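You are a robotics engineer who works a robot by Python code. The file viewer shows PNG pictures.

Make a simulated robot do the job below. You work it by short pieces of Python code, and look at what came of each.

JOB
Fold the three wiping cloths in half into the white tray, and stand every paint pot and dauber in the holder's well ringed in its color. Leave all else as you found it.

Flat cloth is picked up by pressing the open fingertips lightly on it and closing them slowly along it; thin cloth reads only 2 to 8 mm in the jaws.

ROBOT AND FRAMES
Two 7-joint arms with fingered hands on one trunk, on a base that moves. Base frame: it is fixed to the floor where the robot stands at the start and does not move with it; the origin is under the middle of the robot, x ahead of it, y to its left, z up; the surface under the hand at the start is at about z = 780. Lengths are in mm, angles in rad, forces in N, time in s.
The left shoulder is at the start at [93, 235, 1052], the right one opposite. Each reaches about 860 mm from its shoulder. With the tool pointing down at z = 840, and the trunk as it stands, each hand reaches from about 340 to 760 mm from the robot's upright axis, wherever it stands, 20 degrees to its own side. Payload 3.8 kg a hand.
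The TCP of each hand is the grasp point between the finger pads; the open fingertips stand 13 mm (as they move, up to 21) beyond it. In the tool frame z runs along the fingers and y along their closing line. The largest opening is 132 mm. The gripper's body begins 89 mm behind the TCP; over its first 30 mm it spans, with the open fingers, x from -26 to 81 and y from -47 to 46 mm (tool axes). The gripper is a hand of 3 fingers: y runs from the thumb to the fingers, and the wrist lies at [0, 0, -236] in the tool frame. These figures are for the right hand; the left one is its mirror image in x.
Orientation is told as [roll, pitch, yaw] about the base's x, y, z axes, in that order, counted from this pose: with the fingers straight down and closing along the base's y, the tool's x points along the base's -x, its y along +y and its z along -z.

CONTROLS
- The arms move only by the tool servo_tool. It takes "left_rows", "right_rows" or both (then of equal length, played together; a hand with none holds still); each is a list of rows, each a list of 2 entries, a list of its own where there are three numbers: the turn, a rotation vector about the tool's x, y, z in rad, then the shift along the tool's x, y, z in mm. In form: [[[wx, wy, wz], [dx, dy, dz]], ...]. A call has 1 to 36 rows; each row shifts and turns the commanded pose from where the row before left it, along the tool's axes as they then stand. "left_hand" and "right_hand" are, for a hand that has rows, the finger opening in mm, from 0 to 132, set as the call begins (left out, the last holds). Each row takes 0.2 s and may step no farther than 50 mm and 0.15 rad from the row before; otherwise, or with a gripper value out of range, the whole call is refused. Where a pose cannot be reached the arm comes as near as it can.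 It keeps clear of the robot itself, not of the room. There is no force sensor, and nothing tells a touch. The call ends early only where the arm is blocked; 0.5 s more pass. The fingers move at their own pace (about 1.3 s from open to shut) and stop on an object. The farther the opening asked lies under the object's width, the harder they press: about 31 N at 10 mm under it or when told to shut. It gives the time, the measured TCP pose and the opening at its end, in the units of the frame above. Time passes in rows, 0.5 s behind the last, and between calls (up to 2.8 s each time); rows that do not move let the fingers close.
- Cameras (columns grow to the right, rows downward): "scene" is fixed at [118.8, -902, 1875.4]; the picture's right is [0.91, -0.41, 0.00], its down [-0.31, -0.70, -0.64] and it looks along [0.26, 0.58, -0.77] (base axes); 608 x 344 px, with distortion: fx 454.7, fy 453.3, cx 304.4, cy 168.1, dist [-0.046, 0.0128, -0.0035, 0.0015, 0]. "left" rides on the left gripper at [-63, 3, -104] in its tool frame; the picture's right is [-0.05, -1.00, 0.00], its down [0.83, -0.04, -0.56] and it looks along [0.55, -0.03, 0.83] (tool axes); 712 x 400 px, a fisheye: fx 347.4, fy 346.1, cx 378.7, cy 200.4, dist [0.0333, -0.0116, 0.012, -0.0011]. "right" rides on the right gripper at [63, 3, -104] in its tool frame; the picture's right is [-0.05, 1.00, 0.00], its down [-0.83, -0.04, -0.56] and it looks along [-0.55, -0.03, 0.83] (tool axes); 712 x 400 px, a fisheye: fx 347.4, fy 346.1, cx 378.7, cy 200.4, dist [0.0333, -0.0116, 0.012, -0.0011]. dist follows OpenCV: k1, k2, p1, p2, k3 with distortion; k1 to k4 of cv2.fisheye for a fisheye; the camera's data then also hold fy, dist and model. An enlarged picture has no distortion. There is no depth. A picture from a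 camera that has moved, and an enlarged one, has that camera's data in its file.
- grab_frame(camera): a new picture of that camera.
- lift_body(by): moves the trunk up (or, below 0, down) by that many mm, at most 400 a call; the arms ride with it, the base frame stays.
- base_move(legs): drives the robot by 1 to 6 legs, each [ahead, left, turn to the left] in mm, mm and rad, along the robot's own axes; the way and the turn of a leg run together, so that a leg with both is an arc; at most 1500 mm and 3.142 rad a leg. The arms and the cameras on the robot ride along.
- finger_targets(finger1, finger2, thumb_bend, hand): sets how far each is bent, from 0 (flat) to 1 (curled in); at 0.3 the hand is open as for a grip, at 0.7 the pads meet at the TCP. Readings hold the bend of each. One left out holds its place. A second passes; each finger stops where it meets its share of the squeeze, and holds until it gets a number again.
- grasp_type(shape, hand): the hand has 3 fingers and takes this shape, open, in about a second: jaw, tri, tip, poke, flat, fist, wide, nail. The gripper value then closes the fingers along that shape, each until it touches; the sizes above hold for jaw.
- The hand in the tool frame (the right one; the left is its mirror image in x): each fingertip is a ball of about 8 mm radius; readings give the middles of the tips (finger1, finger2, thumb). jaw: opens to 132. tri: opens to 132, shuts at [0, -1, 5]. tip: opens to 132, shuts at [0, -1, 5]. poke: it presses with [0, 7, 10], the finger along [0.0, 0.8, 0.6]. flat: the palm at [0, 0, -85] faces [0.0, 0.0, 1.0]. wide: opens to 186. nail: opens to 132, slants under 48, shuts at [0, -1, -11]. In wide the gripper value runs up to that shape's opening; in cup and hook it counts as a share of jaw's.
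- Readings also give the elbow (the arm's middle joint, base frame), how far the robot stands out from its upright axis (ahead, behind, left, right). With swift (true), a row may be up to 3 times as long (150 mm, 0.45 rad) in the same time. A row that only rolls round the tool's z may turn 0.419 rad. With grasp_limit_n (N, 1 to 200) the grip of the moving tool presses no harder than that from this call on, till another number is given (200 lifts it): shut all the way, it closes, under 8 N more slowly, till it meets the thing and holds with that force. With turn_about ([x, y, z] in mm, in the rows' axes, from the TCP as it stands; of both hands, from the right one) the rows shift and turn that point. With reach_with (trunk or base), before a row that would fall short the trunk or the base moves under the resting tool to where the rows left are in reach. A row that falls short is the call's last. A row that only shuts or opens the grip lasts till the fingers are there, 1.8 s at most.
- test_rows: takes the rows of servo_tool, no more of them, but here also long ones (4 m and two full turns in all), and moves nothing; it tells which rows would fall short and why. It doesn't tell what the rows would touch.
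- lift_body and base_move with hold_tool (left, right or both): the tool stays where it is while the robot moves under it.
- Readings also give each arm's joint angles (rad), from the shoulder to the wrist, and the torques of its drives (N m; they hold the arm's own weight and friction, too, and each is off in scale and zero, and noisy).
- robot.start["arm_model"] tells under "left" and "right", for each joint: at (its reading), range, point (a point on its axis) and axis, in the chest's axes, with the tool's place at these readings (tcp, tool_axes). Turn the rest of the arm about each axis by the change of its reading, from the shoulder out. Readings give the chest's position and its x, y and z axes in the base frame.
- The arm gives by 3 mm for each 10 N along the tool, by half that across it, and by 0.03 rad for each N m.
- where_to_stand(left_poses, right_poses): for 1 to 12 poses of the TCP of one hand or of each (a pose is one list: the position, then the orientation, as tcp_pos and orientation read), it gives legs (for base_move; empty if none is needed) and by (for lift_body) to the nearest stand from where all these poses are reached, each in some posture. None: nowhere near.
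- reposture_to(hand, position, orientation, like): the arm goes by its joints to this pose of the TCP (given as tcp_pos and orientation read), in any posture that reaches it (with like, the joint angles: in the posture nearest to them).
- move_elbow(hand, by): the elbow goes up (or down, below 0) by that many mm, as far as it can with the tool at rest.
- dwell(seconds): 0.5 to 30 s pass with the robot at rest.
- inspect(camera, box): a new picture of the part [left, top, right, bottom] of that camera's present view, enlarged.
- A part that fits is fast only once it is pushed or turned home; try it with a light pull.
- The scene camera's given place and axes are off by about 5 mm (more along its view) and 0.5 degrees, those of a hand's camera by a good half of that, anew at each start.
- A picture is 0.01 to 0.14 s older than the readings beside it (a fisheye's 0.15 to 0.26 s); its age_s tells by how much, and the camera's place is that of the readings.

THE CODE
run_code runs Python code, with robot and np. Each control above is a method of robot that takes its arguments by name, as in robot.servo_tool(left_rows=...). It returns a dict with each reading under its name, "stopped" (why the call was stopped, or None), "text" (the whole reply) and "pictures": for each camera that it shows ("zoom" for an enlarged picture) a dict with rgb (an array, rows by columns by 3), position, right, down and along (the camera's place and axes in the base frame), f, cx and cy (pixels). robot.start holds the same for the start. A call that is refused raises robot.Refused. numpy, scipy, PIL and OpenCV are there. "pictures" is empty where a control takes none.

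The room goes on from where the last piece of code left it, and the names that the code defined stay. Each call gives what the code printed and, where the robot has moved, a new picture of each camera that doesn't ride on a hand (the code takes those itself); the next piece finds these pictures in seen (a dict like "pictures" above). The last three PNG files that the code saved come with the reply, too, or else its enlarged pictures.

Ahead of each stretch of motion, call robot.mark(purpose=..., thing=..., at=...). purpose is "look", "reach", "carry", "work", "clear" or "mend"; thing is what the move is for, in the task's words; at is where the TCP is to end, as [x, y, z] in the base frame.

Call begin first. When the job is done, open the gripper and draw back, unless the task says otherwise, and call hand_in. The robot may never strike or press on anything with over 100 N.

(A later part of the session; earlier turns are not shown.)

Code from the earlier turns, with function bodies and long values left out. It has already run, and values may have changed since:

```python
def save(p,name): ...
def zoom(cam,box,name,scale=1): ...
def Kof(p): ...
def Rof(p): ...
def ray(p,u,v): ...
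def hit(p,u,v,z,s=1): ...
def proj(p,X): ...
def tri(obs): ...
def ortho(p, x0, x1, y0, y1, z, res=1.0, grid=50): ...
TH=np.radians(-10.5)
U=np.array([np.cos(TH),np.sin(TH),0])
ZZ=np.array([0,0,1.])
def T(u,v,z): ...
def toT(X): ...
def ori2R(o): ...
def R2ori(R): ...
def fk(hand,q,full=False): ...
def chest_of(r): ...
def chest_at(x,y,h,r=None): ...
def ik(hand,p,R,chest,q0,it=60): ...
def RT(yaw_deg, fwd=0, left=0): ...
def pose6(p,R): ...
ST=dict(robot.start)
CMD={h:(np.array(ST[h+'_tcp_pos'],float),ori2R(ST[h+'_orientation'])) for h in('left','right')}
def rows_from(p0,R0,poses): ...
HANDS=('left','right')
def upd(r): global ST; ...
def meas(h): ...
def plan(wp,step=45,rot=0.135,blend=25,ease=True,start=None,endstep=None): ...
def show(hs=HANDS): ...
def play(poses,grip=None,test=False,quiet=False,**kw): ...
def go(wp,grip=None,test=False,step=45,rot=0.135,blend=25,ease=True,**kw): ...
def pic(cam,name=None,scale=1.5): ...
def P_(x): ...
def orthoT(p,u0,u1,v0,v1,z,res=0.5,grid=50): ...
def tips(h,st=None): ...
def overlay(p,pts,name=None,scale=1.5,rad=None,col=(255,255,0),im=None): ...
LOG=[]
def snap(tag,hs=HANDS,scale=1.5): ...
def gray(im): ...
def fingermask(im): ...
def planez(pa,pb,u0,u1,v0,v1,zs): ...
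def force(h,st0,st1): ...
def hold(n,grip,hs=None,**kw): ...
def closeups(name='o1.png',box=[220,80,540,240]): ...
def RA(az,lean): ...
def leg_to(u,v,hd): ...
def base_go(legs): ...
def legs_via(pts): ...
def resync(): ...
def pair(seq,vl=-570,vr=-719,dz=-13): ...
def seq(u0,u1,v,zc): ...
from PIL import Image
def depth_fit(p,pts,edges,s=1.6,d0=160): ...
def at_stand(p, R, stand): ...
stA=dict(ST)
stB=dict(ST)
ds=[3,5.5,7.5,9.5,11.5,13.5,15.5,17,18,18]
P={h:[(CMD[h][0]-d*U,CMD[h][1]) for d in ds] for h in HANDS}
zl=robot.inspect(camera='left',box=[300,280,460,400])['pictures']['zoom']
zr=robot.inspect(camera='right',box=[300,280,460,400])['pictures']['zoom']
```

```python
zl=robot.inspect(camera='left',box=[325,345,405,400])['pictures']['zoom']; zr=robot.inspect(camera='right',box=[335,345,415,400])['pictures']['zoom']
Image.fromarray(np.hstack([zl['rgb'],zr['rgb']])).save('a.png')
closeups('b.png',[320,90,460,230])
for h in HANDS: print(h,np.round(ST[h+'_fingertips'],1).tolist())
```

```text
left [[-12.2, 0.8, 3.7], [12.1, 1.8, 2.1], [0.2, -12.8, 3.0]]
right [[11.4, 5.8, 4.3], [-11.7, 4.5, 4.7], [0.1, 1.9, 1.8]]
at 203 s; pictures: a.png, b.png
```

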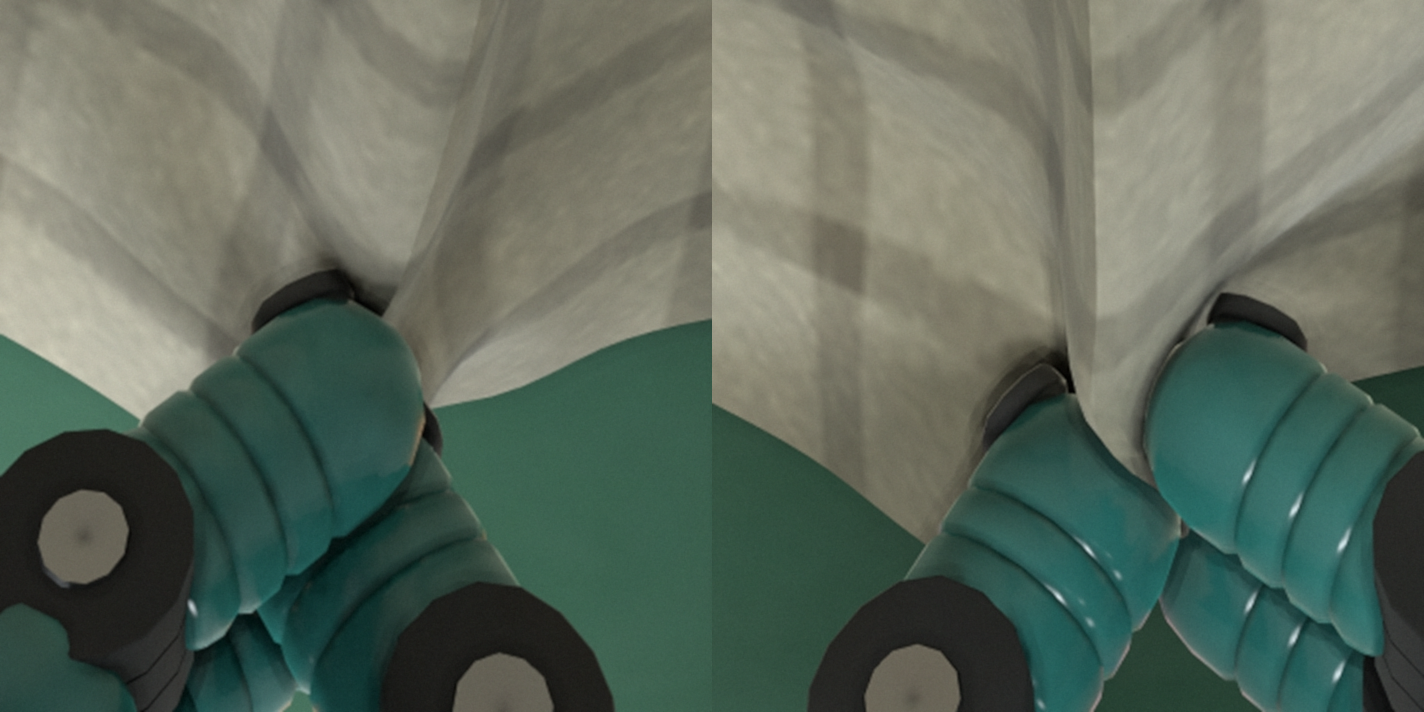

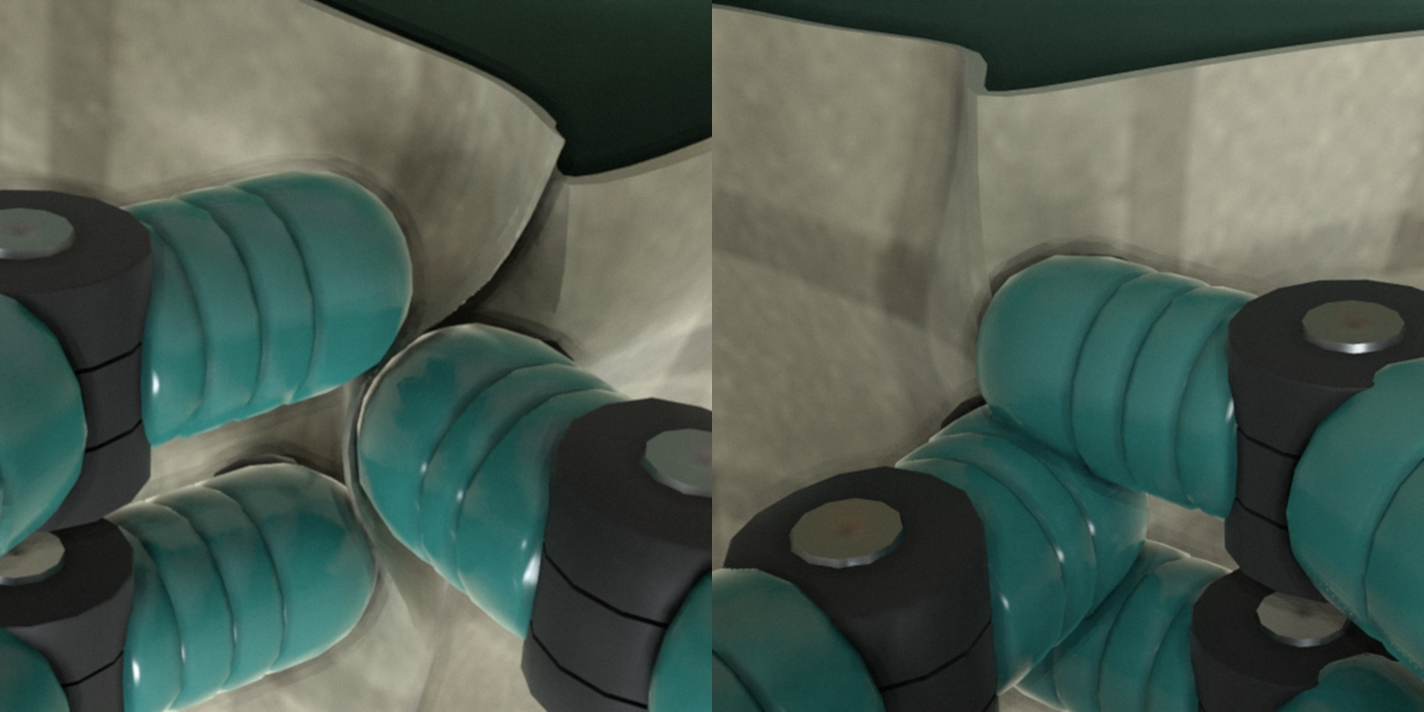

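```python
robot.mark(purpose='reach',thing='grey wiping cloth',at=list(T(362,-145.5,798)))
P=plan({'right':[(T(362,-145.5,798),RT(90,0))]},step=12)
P={h:[CMD[h]]+P[h] for h in P}
play(P,grip={'right':26},grasp_limit_n=200)
zl=robot.inspect(camera='left',box=[315,300,425,400])['pictures']['zoom']; zr=robot.inspect(camera='right',box=[280,70,480,270])['pictures']['zoom']
Image.fromarray(np.hstack([zl['rgb'],zr['rgb']])).save('a.png')
```

```text
right uvz [ 361.3 -145.8  798.1] err [-0.7 -0.3  0.1] rot err [-0.002, -0.003, -0.004] w 25.0 q [2.08, 0.43, -1.4, 1.4, 1.6, -1.49, -1.37] elb [ 389.7 -441.3 1058.9]
clock 204.5 chest [-93.8, -369.9, 1048.9] base [-137.7, -378.8, 0.164] stopped None
at 204 s; pictures: scene, a.png
```

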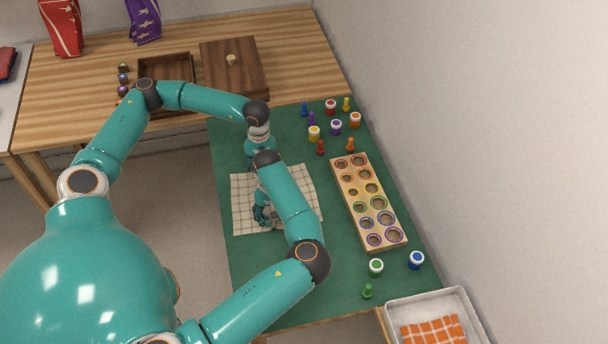

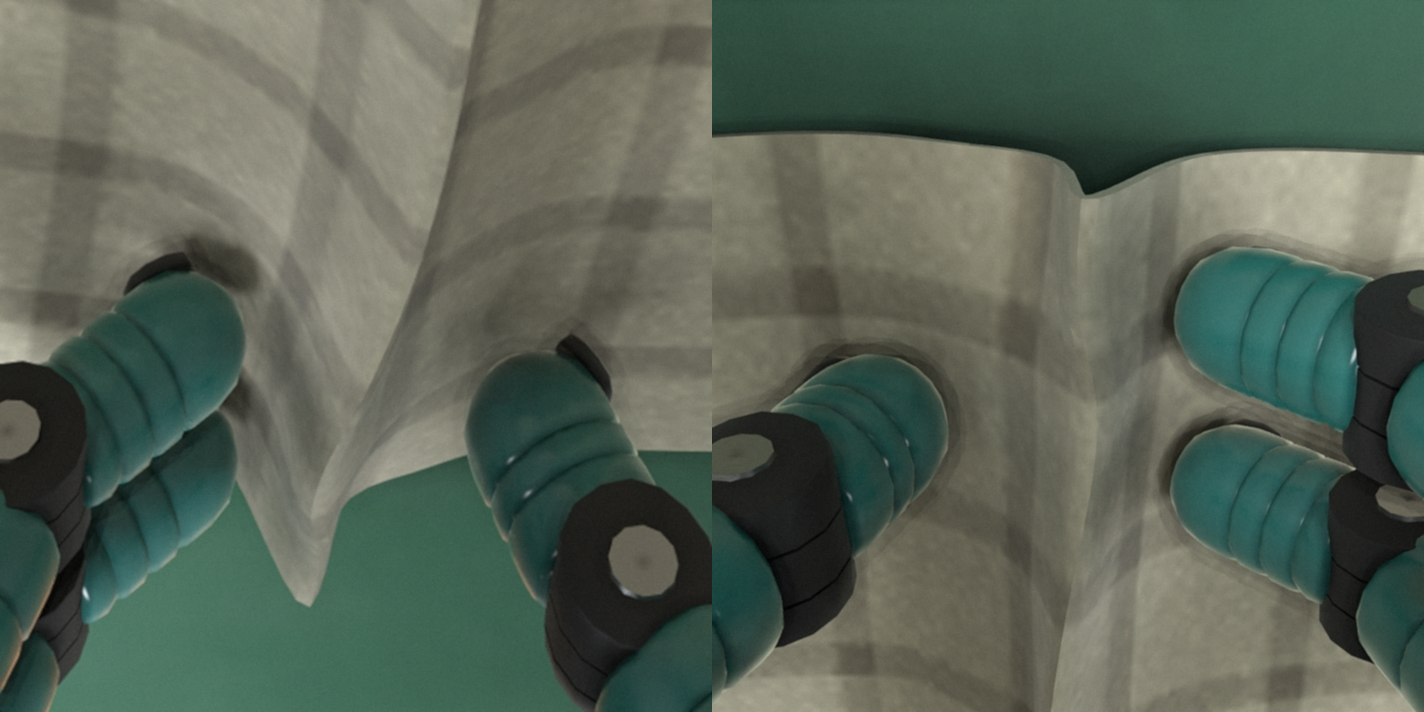

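```python
P={'right':[(T(362,-145.5,796),RT(90,0))]*6}
play(P,grip={'right':0},grasp_limit_n=7.5)
zl=robot.inspect(camera='left',box=[315,300,425,400])['pictures']['zoom']; zr=robot.inspect(camera='right',box=[280,70,480,270])['pictures']['zoom']
Image.fromarray(np.hstack([zl['rgb'],zr['rgb']])).save('a.png')
for h in HANDS: print(h,np.round(ST[h+'_fingertips'],1).tolist())
```

```text
right uvz [ 361.3 -145.6  796.5] err [-0.7 -0.1  0.5] rot err [-0.002, -0.003, -0.004] w 0.0 q [2.08, 0.43, -1.4, 1.4, 1.6, -1.49, -1.37] elb [ 389.8 -441.2 1058. ]
clock 206.6 chest [-93.9, -369.9, 1049.0] base [-137.7, -378.8, 0.164] stopped None
left [[-12.2, 0.8, 3.7], [12.4, 0.9, 3.3], [0.2, -12.8, 3.0]]
right [[12.5, 6.0, 5.5], [-11.8, 5.4, 6.9], [0.4, -6.9, 5.6]]
at 207 s; pictures: scene, a.png
```

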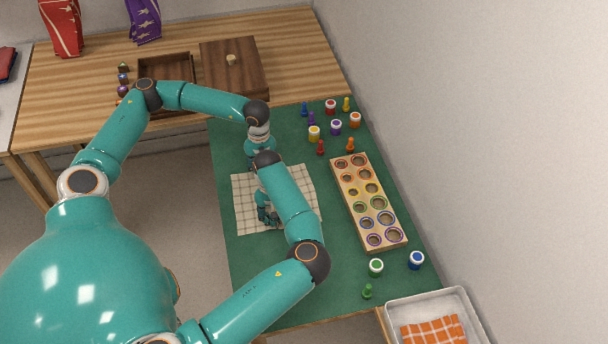

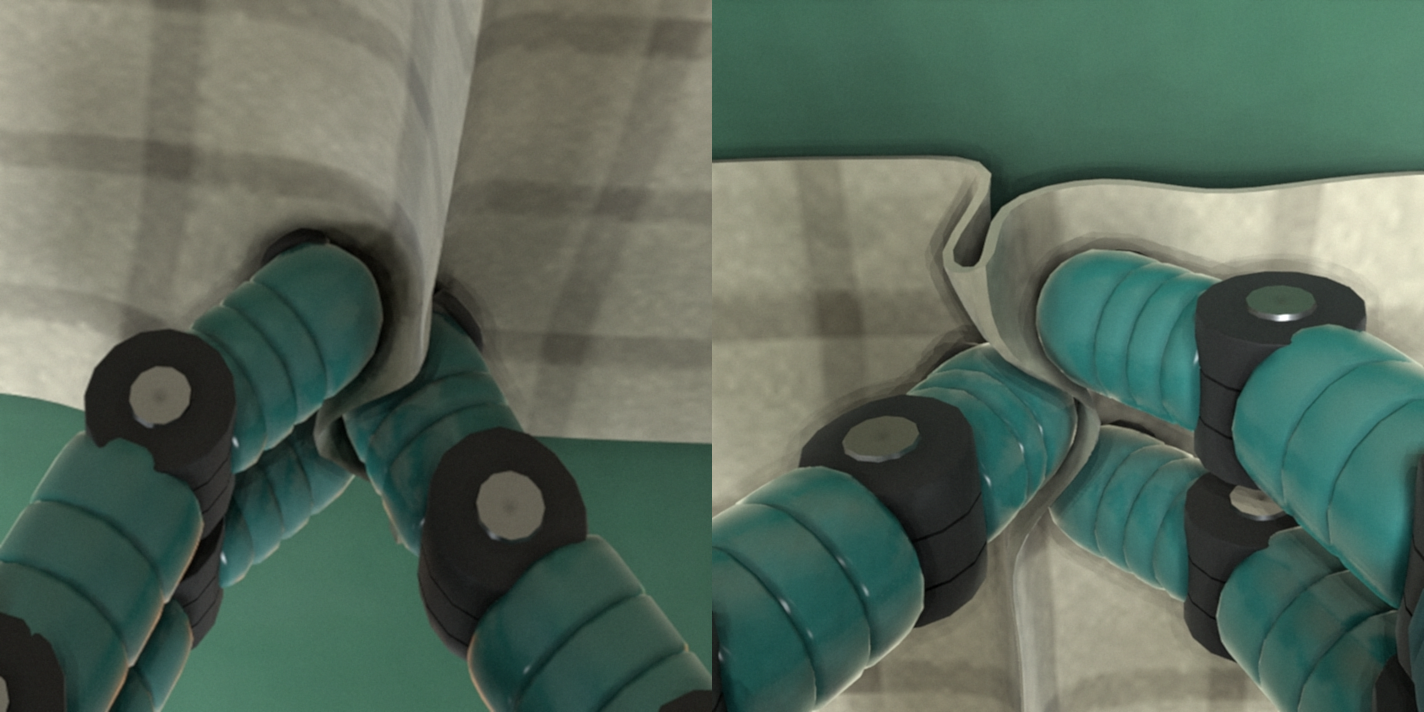

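```python
robot.mark(purpose='reach',thing='grey wiping cloth',at=list(T(371,16,800)))
Pr=[(T(362,-145,z),RT(90,0)) for z in (802,812,820,824,824,824,824)]
Pl=[CMD['left']]*3+[(T(u,16.3,z),RT(90,0)) for u,z in ((369,816),(370,808),(371,802),(371,799.5))]
play({'right':Pr[:3],'left':Pl[:3]},quiet=True)
play({'left':[CMD['left']]+Pl[3:]},grip={'left':26},grasp_limit_n=200)
zl=robot.inspect(camera='left',box=[280,70,480,270])['pictures']['zoom']; zr=robot.inspect(camera='right',box=[315,300,425,400])['pictures']['zoom']
Image.fromarray(np.hstack([zl['rgb'],zr['rgb']])).save('a.png')
for h in HANDS: print(h,np.round(ST[h+'_fingertips'],1).tolist())
```

```text
left uvz [370.7  16.7 799.3] err [-0.3  0.4 -0.2] rot err [0.001, -0.003, 0.002] w 26.9 q [1.84, 1.22, -1.3, 1.67, -1.53, 1.47, 0.52] elb [  98.5  138.3 1064. ]
clock 209.4 chest [-93.7, -369.7, 1047.5] base [-137.7, -378.8, 0.164] stopped None
left [[-12.0, 21.8, 5.3], [11.1, 21.3, 4.6], [0.0, -21.9, 4.7]]
right [[12.5, 6.0, 5.5], [-11.8, 5.4, 6.9], [0.4, -6.9, 5.6]]
at 209 s; pictures: scene, a.png
```

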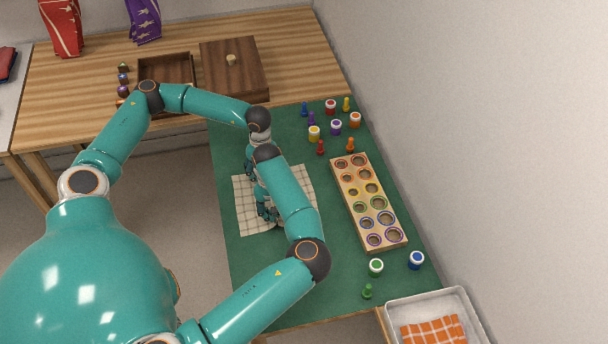

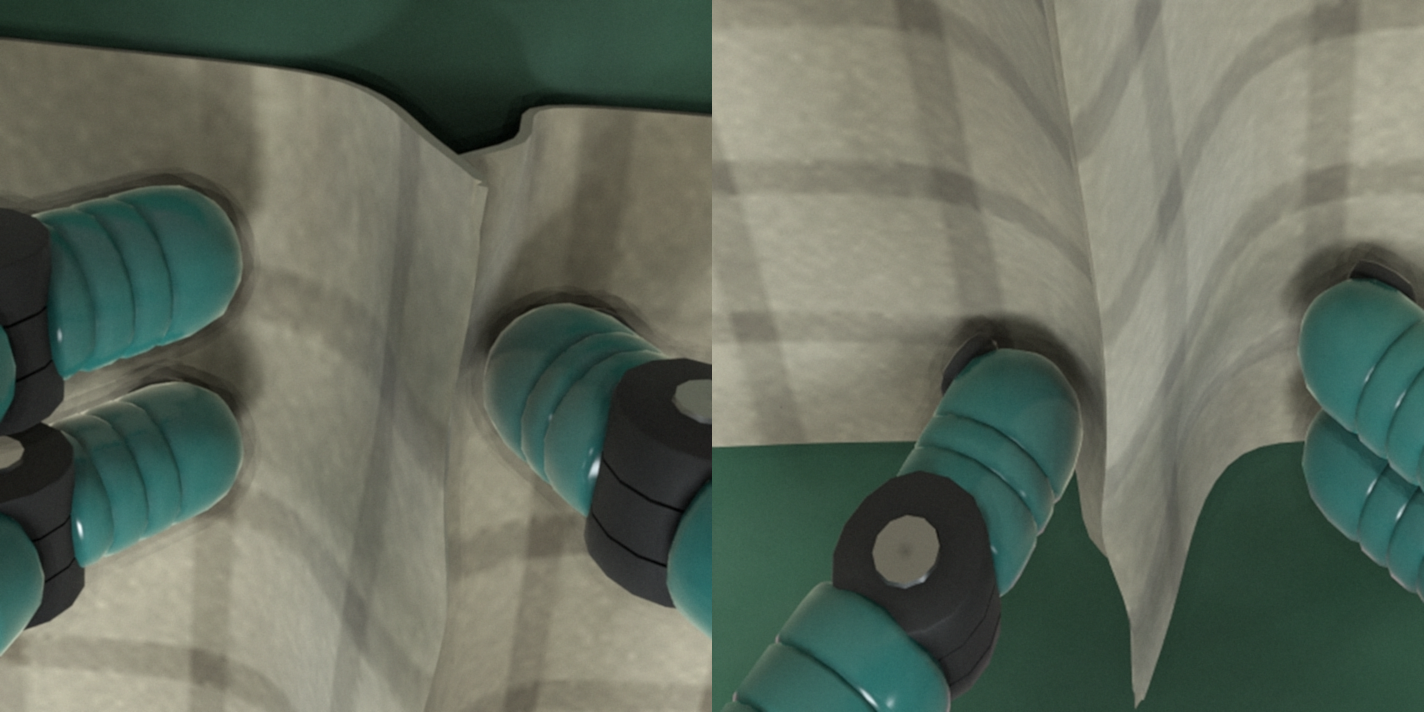

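```python
play({'left':[(T(u,16,799.5),RT(90,0)) for u in (372,373.5,375,375,375,375)]},grip={'left':0},grasp_limit_n=7.5)
print(np.round(ST['left_fingertips'],1).tolist())
zl=robot.inspect(camera='left',box=[280,70,480,270])['pictures']['zoom']; zr=robot.inspect(camera='right',box=[315,300,425,400])['pictures']['zoom']
Image.fromarray(np.hstack([zl['rgb'],zr['rgb']])).save('a.png')
ST2=(0,-650,TH)
def from_stand(p,R,stand): return at_stand(p,R,stand)
ql=at_stand(T(480,-560,1020),RT(90,12),ST2); qr=at_stand(T(474,-718,1013),RT(90,12),ST2)
print(np.round(toT(ql[0])),np.round(toT(qr[0])))
```

```text
left uvz [375.4  16.3 800.5] err [0.4 0.3 1. ] rot err [0.001, -0.003, 0.002] w 0.0 q [1.84, 1.21, -1.3, 1.65, -1.53, 1.47, 0.52] elb [ 101.9  135.8 1064. ]
clock 211.1 chest [-93.7, -369.8, 1047.5] base [-137.7, -378.8, 0.164] stopped None
[[-12.0, 5.2, 7.1], [11.9, 4.3, 6.6], [0.4, -9.4, 5.9]]
[ 354. -150. 1020.] [ 402. -300. 1013.]
at 212 s; pictures: scene, a.png
```

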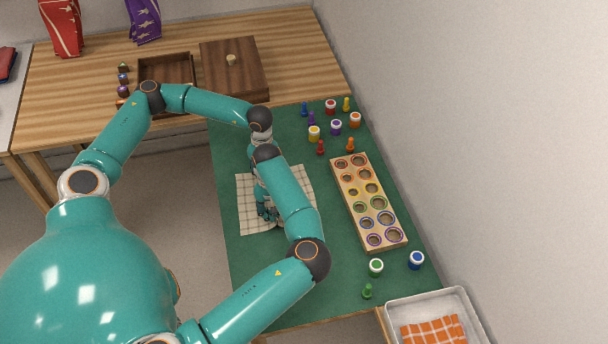

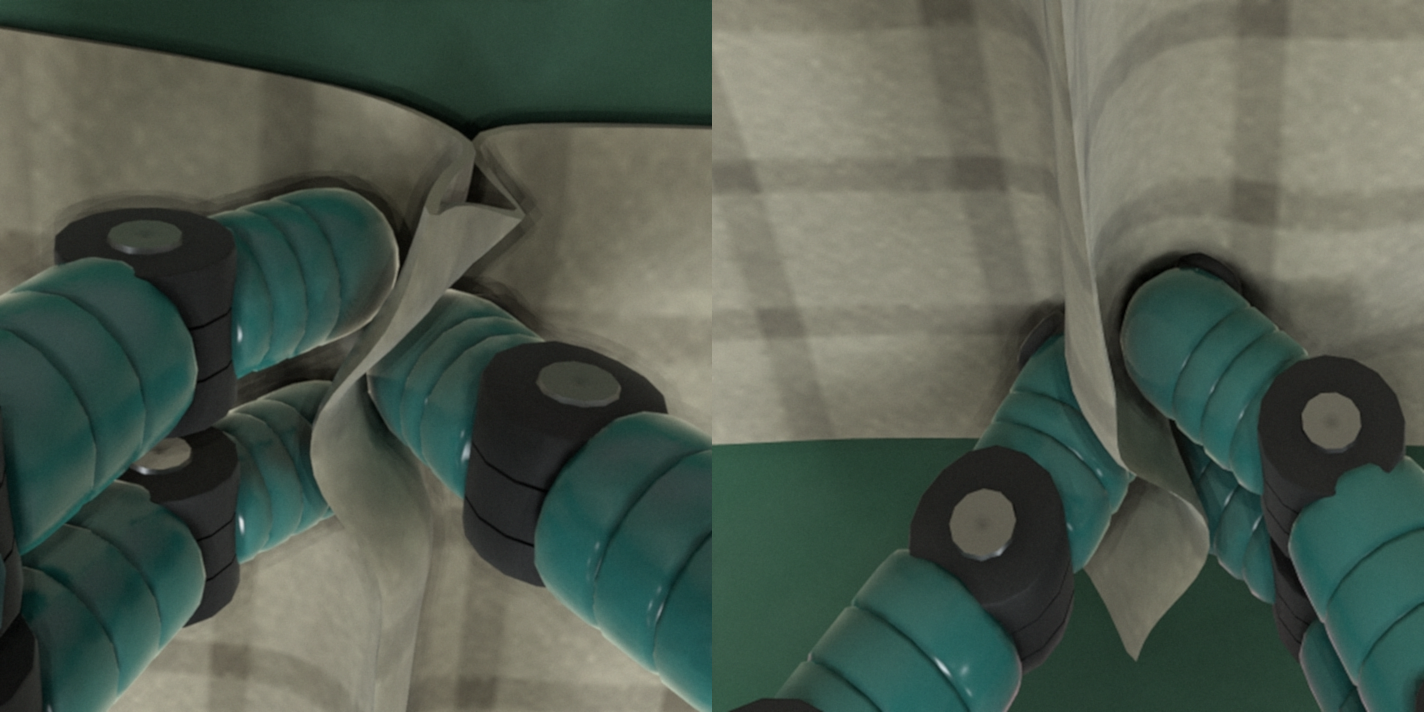

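```python
ql=at_stand(T(480,-560,1008),RT(90,12),ST2); qr=at_stand(T(474,-717,1016),RT(90,12),ST2)
robot.mark(purpose='carry',thing='grey wiping cloth',at=list(ql[0]))
wp={'left':[(T(373,14,850),RT(90,0)),(T(372,8,940),RT(90,2)),ql],'right':[(T(364,-143,860),RT(90,0)),(T(365,-149,948),RT(90,2)),qr]}
if go(wp,test=True,step=[20,30,38]):
    go(wp,step=[20,30,38],blend=35)
    snap('g5',['left','right'])
```

```text
12 rows: every row is in reach
left uvz [ 354.3 -149.5 1008.2] err [-0.1  0.   0.2] rot err [0.005, -0.003, 0.003] w 0.0 q [2.28, 1.04, -1.16, 1.9, -1.38, 1.74, 1.4] elb [ 148.4   76.5 1168. ]
right uvz [ 400.9 -299.7 1016.5] err [-1.2 -0.4  0.5] rot err [-0.001, 0.003, -0.002] w 0.0 q [2.3, 0.99, -1.13, 1.87, 1.78, -1.77, -1.7] elb [ 402.  -600.8 1171. ]
clock 214.8 chest [-94.1, -369.7, 1049.5] base [-139.1, -375.7, 0.162] stopped None
at 216 s; pictures: scene, l_g5.png, r_g5.png
```

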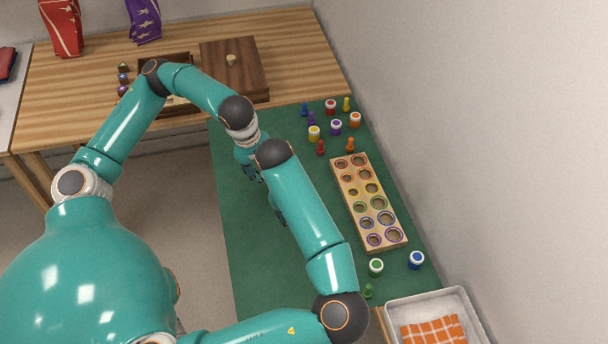

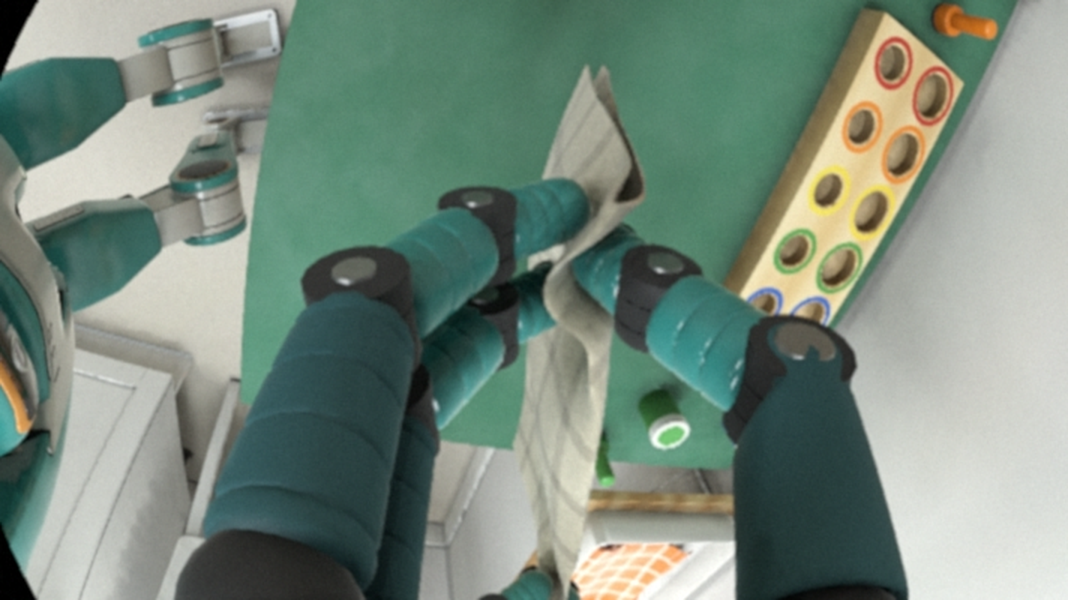

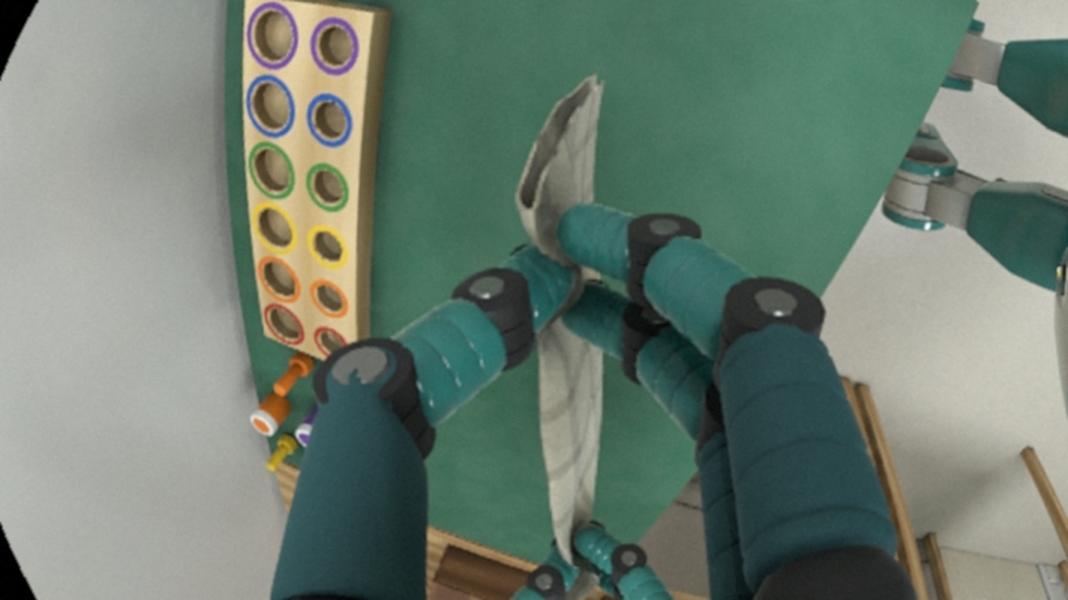

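```python
robot.mark(purpose='carry',thing='grey wiping cloth',at=list(T(728,-560,980)))
L=legs_via([(-68,-528,TH+np.radians(10)),(-34,-608,TH+np.radians(3)),ST2])
base_go(L); resync()
if not ST.get('stopped'):
    wp=pair([(640,1010,28),(730,978,36)],vl=-562,vr=-719,dz=6)
    wp['right']=[(p-5*U,R) for p,R in wp['right']]
    if go(wp,test=True,step=[36,26]):
        go(wp,step=[36,26])
        snap('g6',['left','right'])
        zs=zoom('scene',[360,240,500,344],'a.png',1.3)
```

```text
left uvz [ 480.4 -563.5 1008.5] err [2.3 3.6 0.5] rot err [0.001, -0.002, 0.0] w 0.0 q [2.28, 1.04, -1.16, 1.9, -1.38, 1.74, 1.39] elb [ 364.3 -281.3 1167.8]
right uvz [ 474.4 -720.3 1016.5] err [2.1 3.8 0.5] rot err [-0.002, -0.001, -0.005] w 0.0 q [2.3, 0.98, -1.14, 1.87, 1.77, -1.77, -1.7] elb [  372.3 -1004.   1171. ]
clock 219.8 chest [-74.3, -649.3, 1049.3] base [-121.9, -643.0, -0.184] stopped None
base uv [  -2.7 -654.4    0. ] -10.542423430407148
10 rows: every row is in reach
left uvz [ 730.3 -561.9  978.4] err [0.3 0.1 0.4] rot err [0.001, 0.003, 0.001] w 0.0 q [2.17, 0.82, -1.28, 1.28, -1.93, 1.35, 0.98] elb [ 399.6 -339.  1122.1]
right uvz [ 725.  -718.2  985.1] err [0.  0.8 1.1] rot err [-0.003, -0.003, 0.001] w 0.0 q [2.18, 0.78, -1.27, 1.28, 1.2, -1.38, -2.13] elb [ 402.9 -949.4 1126. ]
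clock 223.2 chest [-74.4, -649.2, 1050.2] base [-121.7, -643.3, -0.184] stopped None
at 225 s; pictures: scene, l_g6.png, r_g6.png, a.png
```

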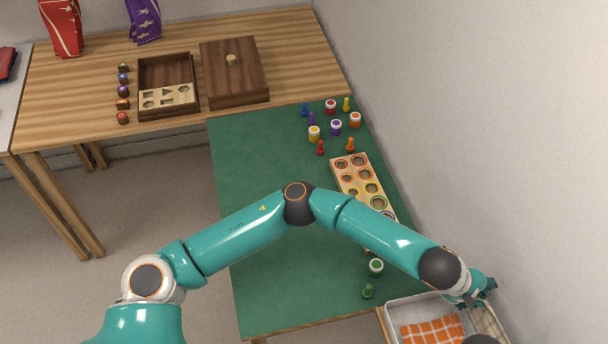

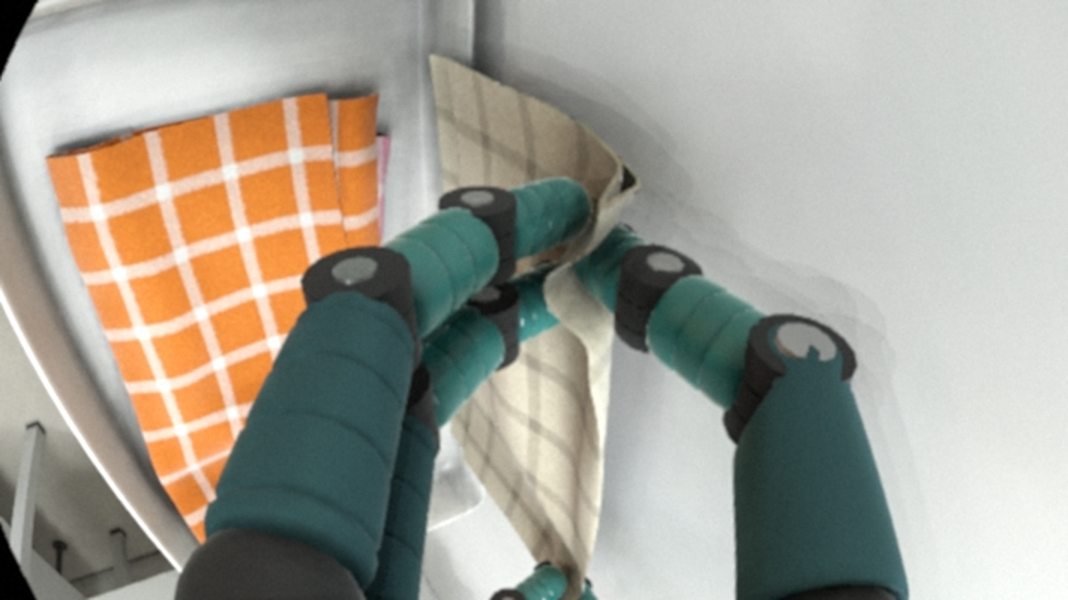

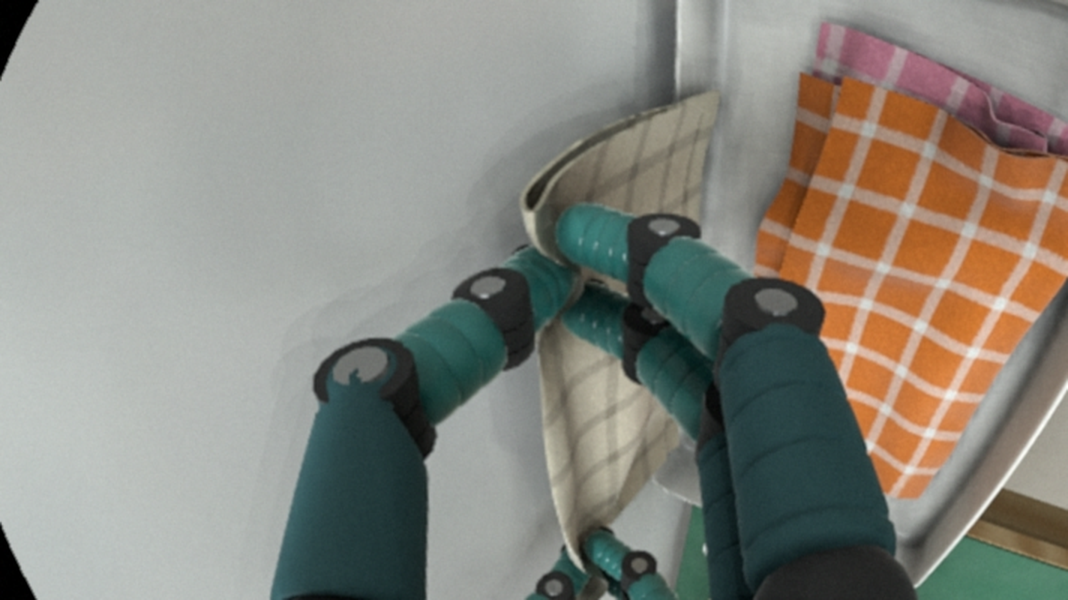

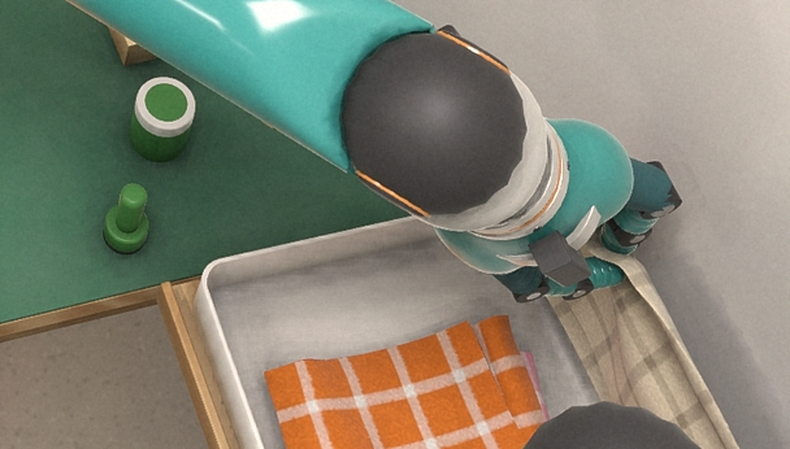

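```python
pl,pr=LOG[-2],LOG[-1]
for nm,p,px in (('L',pl,(430,55)),('R',pr,(719,92)),('rimL',pl,(472,40)),('rimR',pr,(678,40)),('floor edge L',pl,(420,60)),('orange hem L',pl,(378,95)),('orange fold L',pl,(48,157)),('orange hem R',pr,(801,73))):
    print(nm,[np.round(toT(hit(p,*px,z,1.5))).tolist() for z in (815,830,845,856)])
print(np.round(toT(hit(zs,545,297,848,1.3))),np.round(toT(hit(zs,590,375,845,1.3))))
```

```text
L [[762.0, -531.0, 815.0], [756.0, -529.0, 830.0], [750.0, -527.0, 845.0], [746.0, -525.0, 856.0]]
R [[756.0, -731.0, 815.0], [750.0, -734.0, 830.0], [745.0, -737.0, 845.0], [740.0, -739.0, 856.0]]
rimL [[784.0, -525.0, 815.0], [777.0, -523.0, 830.0], [770.0, -522.0, 845.0], [764.0, -520.0, 856.0]]
rimR [[779.0, -756.0, 815.0], [772.0, -757.0, 830.0], [765.0, -759.0, 845.0], [760.0, -760.0, 856.0]]
floor edge L [[756.0, -533.0, 815.0], [751.0, -531.0, 830.0], [745.0, -528.0, 845.0], [741.0, -527.0, 856.0]]
orange hem L [[734.0, -547.0, 815.0], [730.0, -544.0, 830.0], [726.0, -541.0, 845.0], [723.0, -539.0, 856.0]]
orange fold L [[581.0, -540.0, 815.0], [587.0, -537.0, 830.0], [592.0, -535.0, 845.0], [595.0, -533.0, 856.0]]
orange hem R [[715.0, -746.0, 815.0], [712.0, -748.0, 830.0], [709.0, -750.0, 845.0], [706.0, -752.0, 856.0]]
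[ 748. -546.  848.] [ 753. -591.  845.]
at 225 s; pictures: none, as the robot has not moved
```

```python
robot.mark(purpose='work',thing='grey wiping cloth',at=list(T(616,-564,866)))
wp={'left':[(T(u,-565,z),RT(90,t)) for u,z,t in [(722,950,35),(698,937,33),(655,900,23),(616,866,10)]],
    'right':[(T(u,-722,z),RT(90,t)) for u,z,t in [(715,956,35),(690,942,33),(644,903,23),(601,866,10)]]}
if go(wp,test=True,step=20):
    go(wp,step=20,blend=12)
    snap('g7',['left','right'])
    zs=zoom('scene',[360,240,500,344],'a.png',1.3)
```

```text
11 rows: every row is in reach
left uvz [ 615.8 -564.5  865.7] err [-0.2  0.5 -0.3] rot err [-0.0, -0.001, -0.001] w 0.0 q [2.05, 0.84, -1.3, 1.44, -1.64, 1.52, 1.05] elb [ 400.3 -321.5 1084.9]
right uvz [ 601.2 -720.4  866.9] err [0.2 1.6 0.9] rot err [0.0, 0.002, 0.002] w 0.0 q [2.04, 0.82, -1.27, 1.48, 1.49, -1.54, -2.03] elb [ 403.2 -974.7 1083. ]
clock 228.2 chest [-73.9, -649.3, 1048.9] base [-121.8, -643.3, -0.184] stopped None
at 230 s; pictures: scene, l_g7.png, r_g7.png, a.png
```

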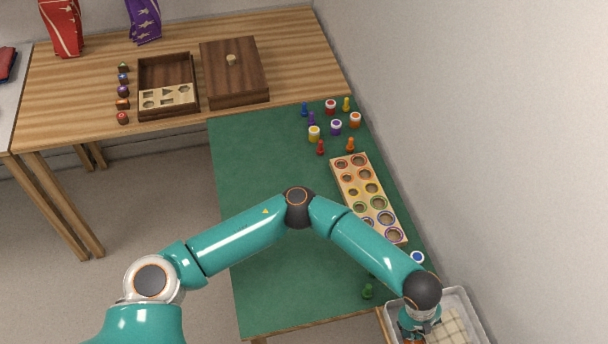

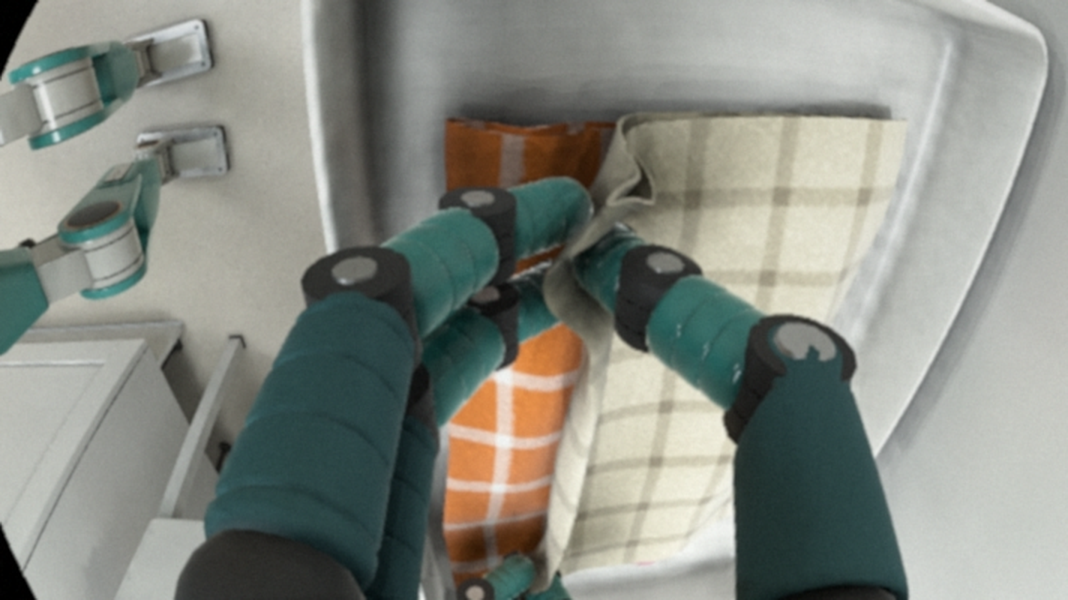

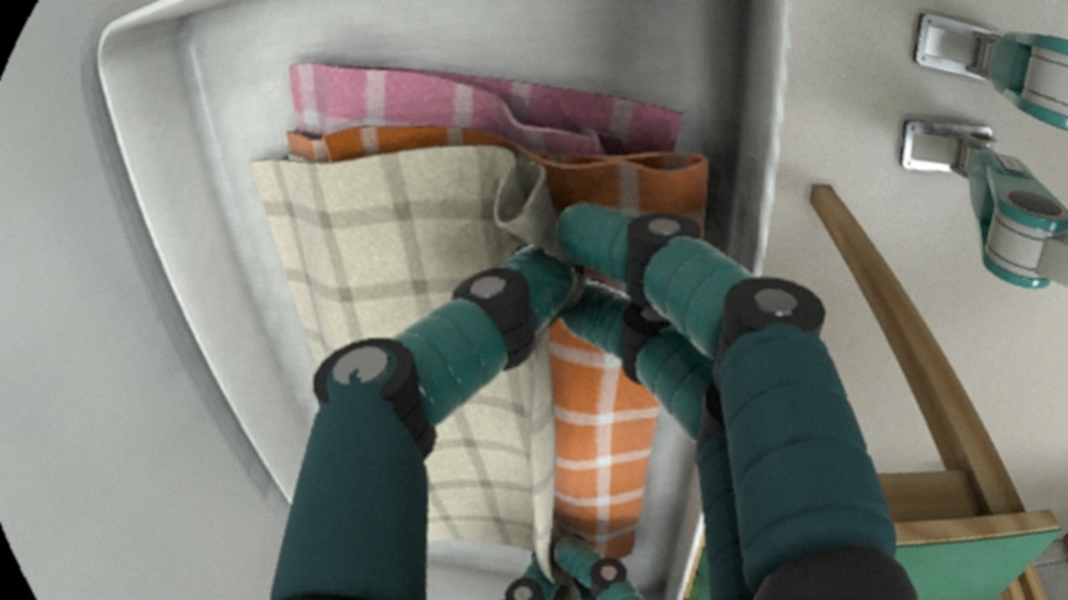

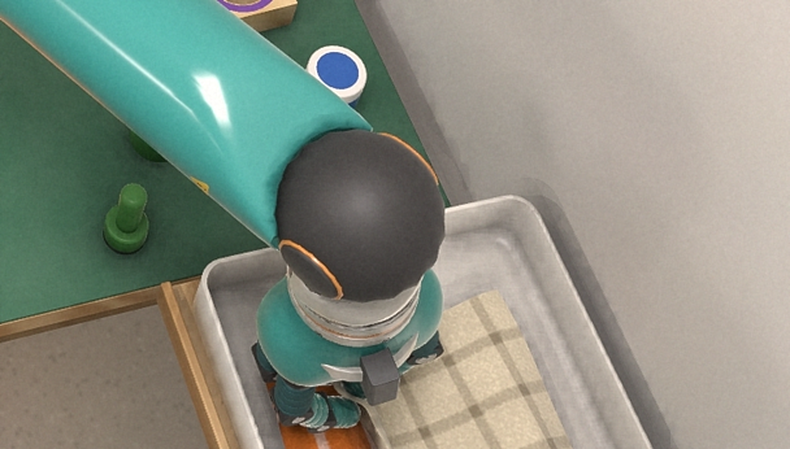

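```python
robot.mark(purpose='clear',thing='grey wiping cloth',at=list(T(590,-565,897)))
P=plan({'left':[(T(590,-565,897),RT(90,8))],'right':[(T(580,-722,897),RT(90,8))]},step=12)
P={h:[CMD[h]]*2+P[h] for h in P}
play(P,grip={'left':26,'right':26},grasp_limit_n=200)
snap('g8',['left','right'])
zoom('scene',[360,240,500,344],'a.png',1.3)
```

```text
left uvz [ 590.5 -564.5  897.1] err [0.5 0.5 0.1] rot err [0.002, -0.002, -0.002] w 27.2 q [2.08, 0.88, -1.26, 1.5, -1.57, 1.59, 1.09] elb [ 396.1 -315.  1102. ]
right uvz [ 580.5 -721.2  897.9] err [0.5 0.8 0.9] rot err [-0.003, -0.003, 0.001] w 26.6 q [2.09, 0.85, -1.26, 1.53, 1.57, -1.6, -2.0] elb [ 400.1 -979.6 1101.8]
clock 232.7 chest [-74.3, -649.5, 1050.2] base [-121.7, -643.3, -0.184] stopped None
at 233 s; pictures: scene, l_g8.png, r_g8.png, a.png
```

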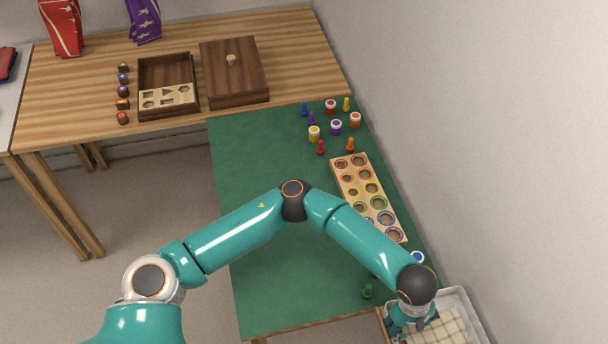

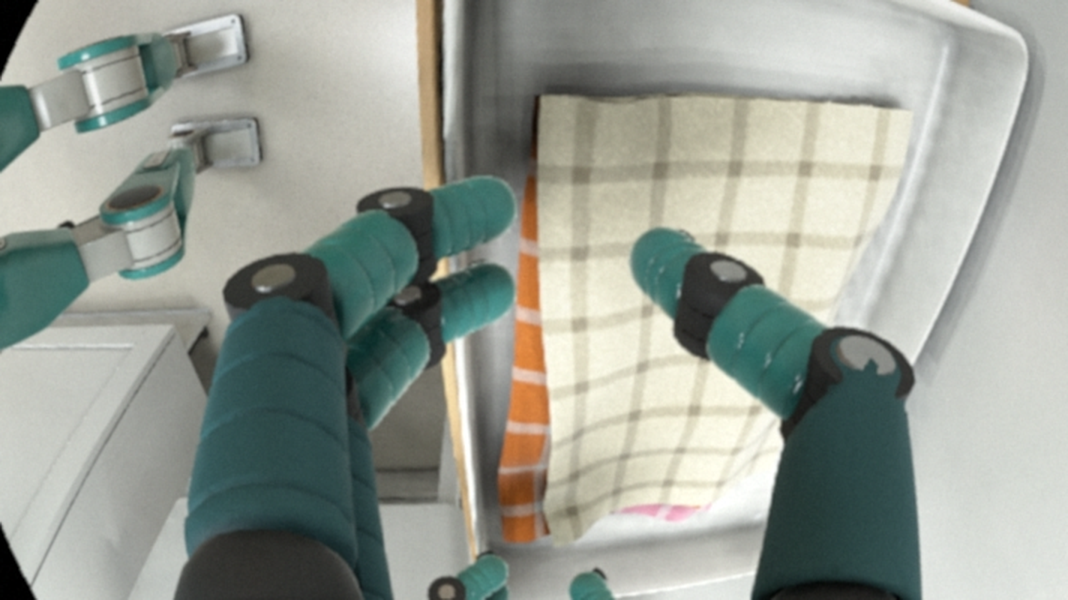

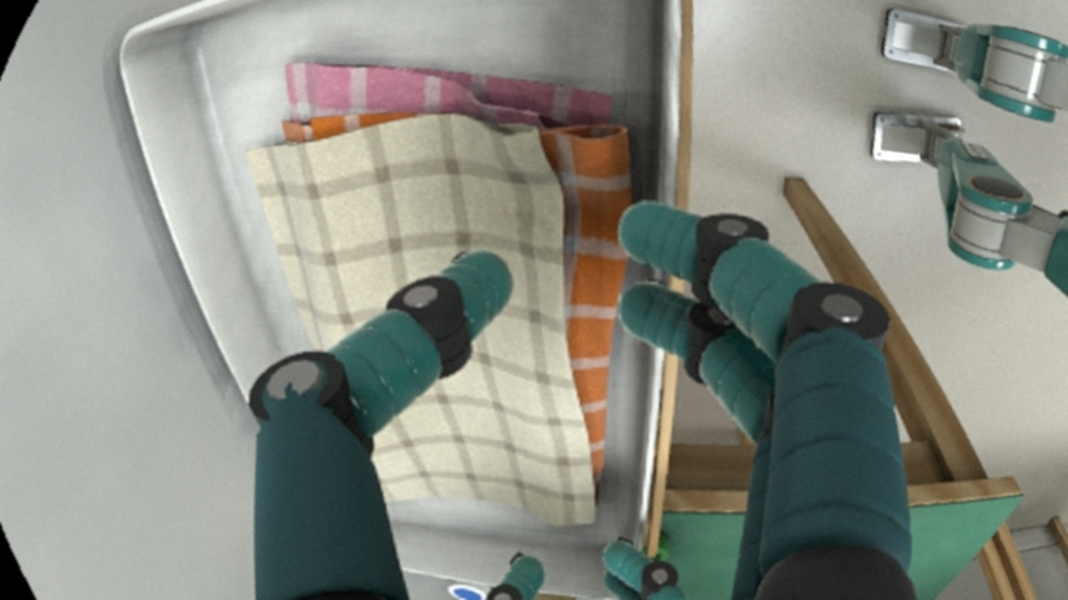

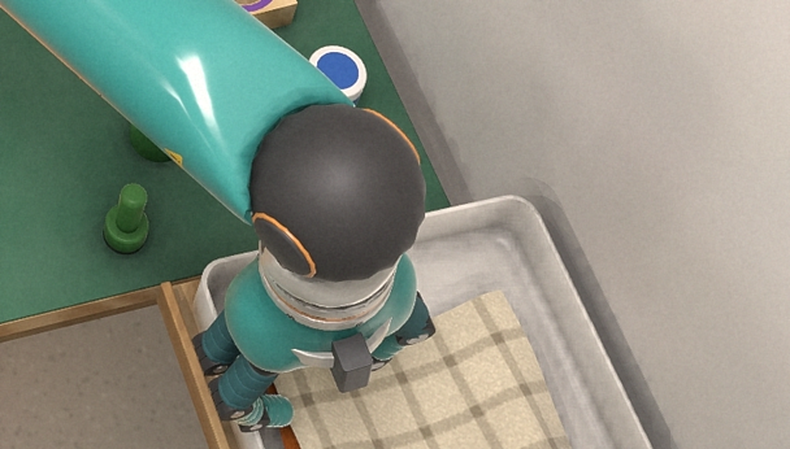

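```python
zr=zoom('right',[150,10,450,200],'a.png',1.6)
zl=zoom('left',[330,30,640,200],'b.png',1.6)
zl2=zoom('left',[320,260,520,400],'c.png',1.4)
```

```text
at 233 s; pictures: a.png, b.png, c.png
```

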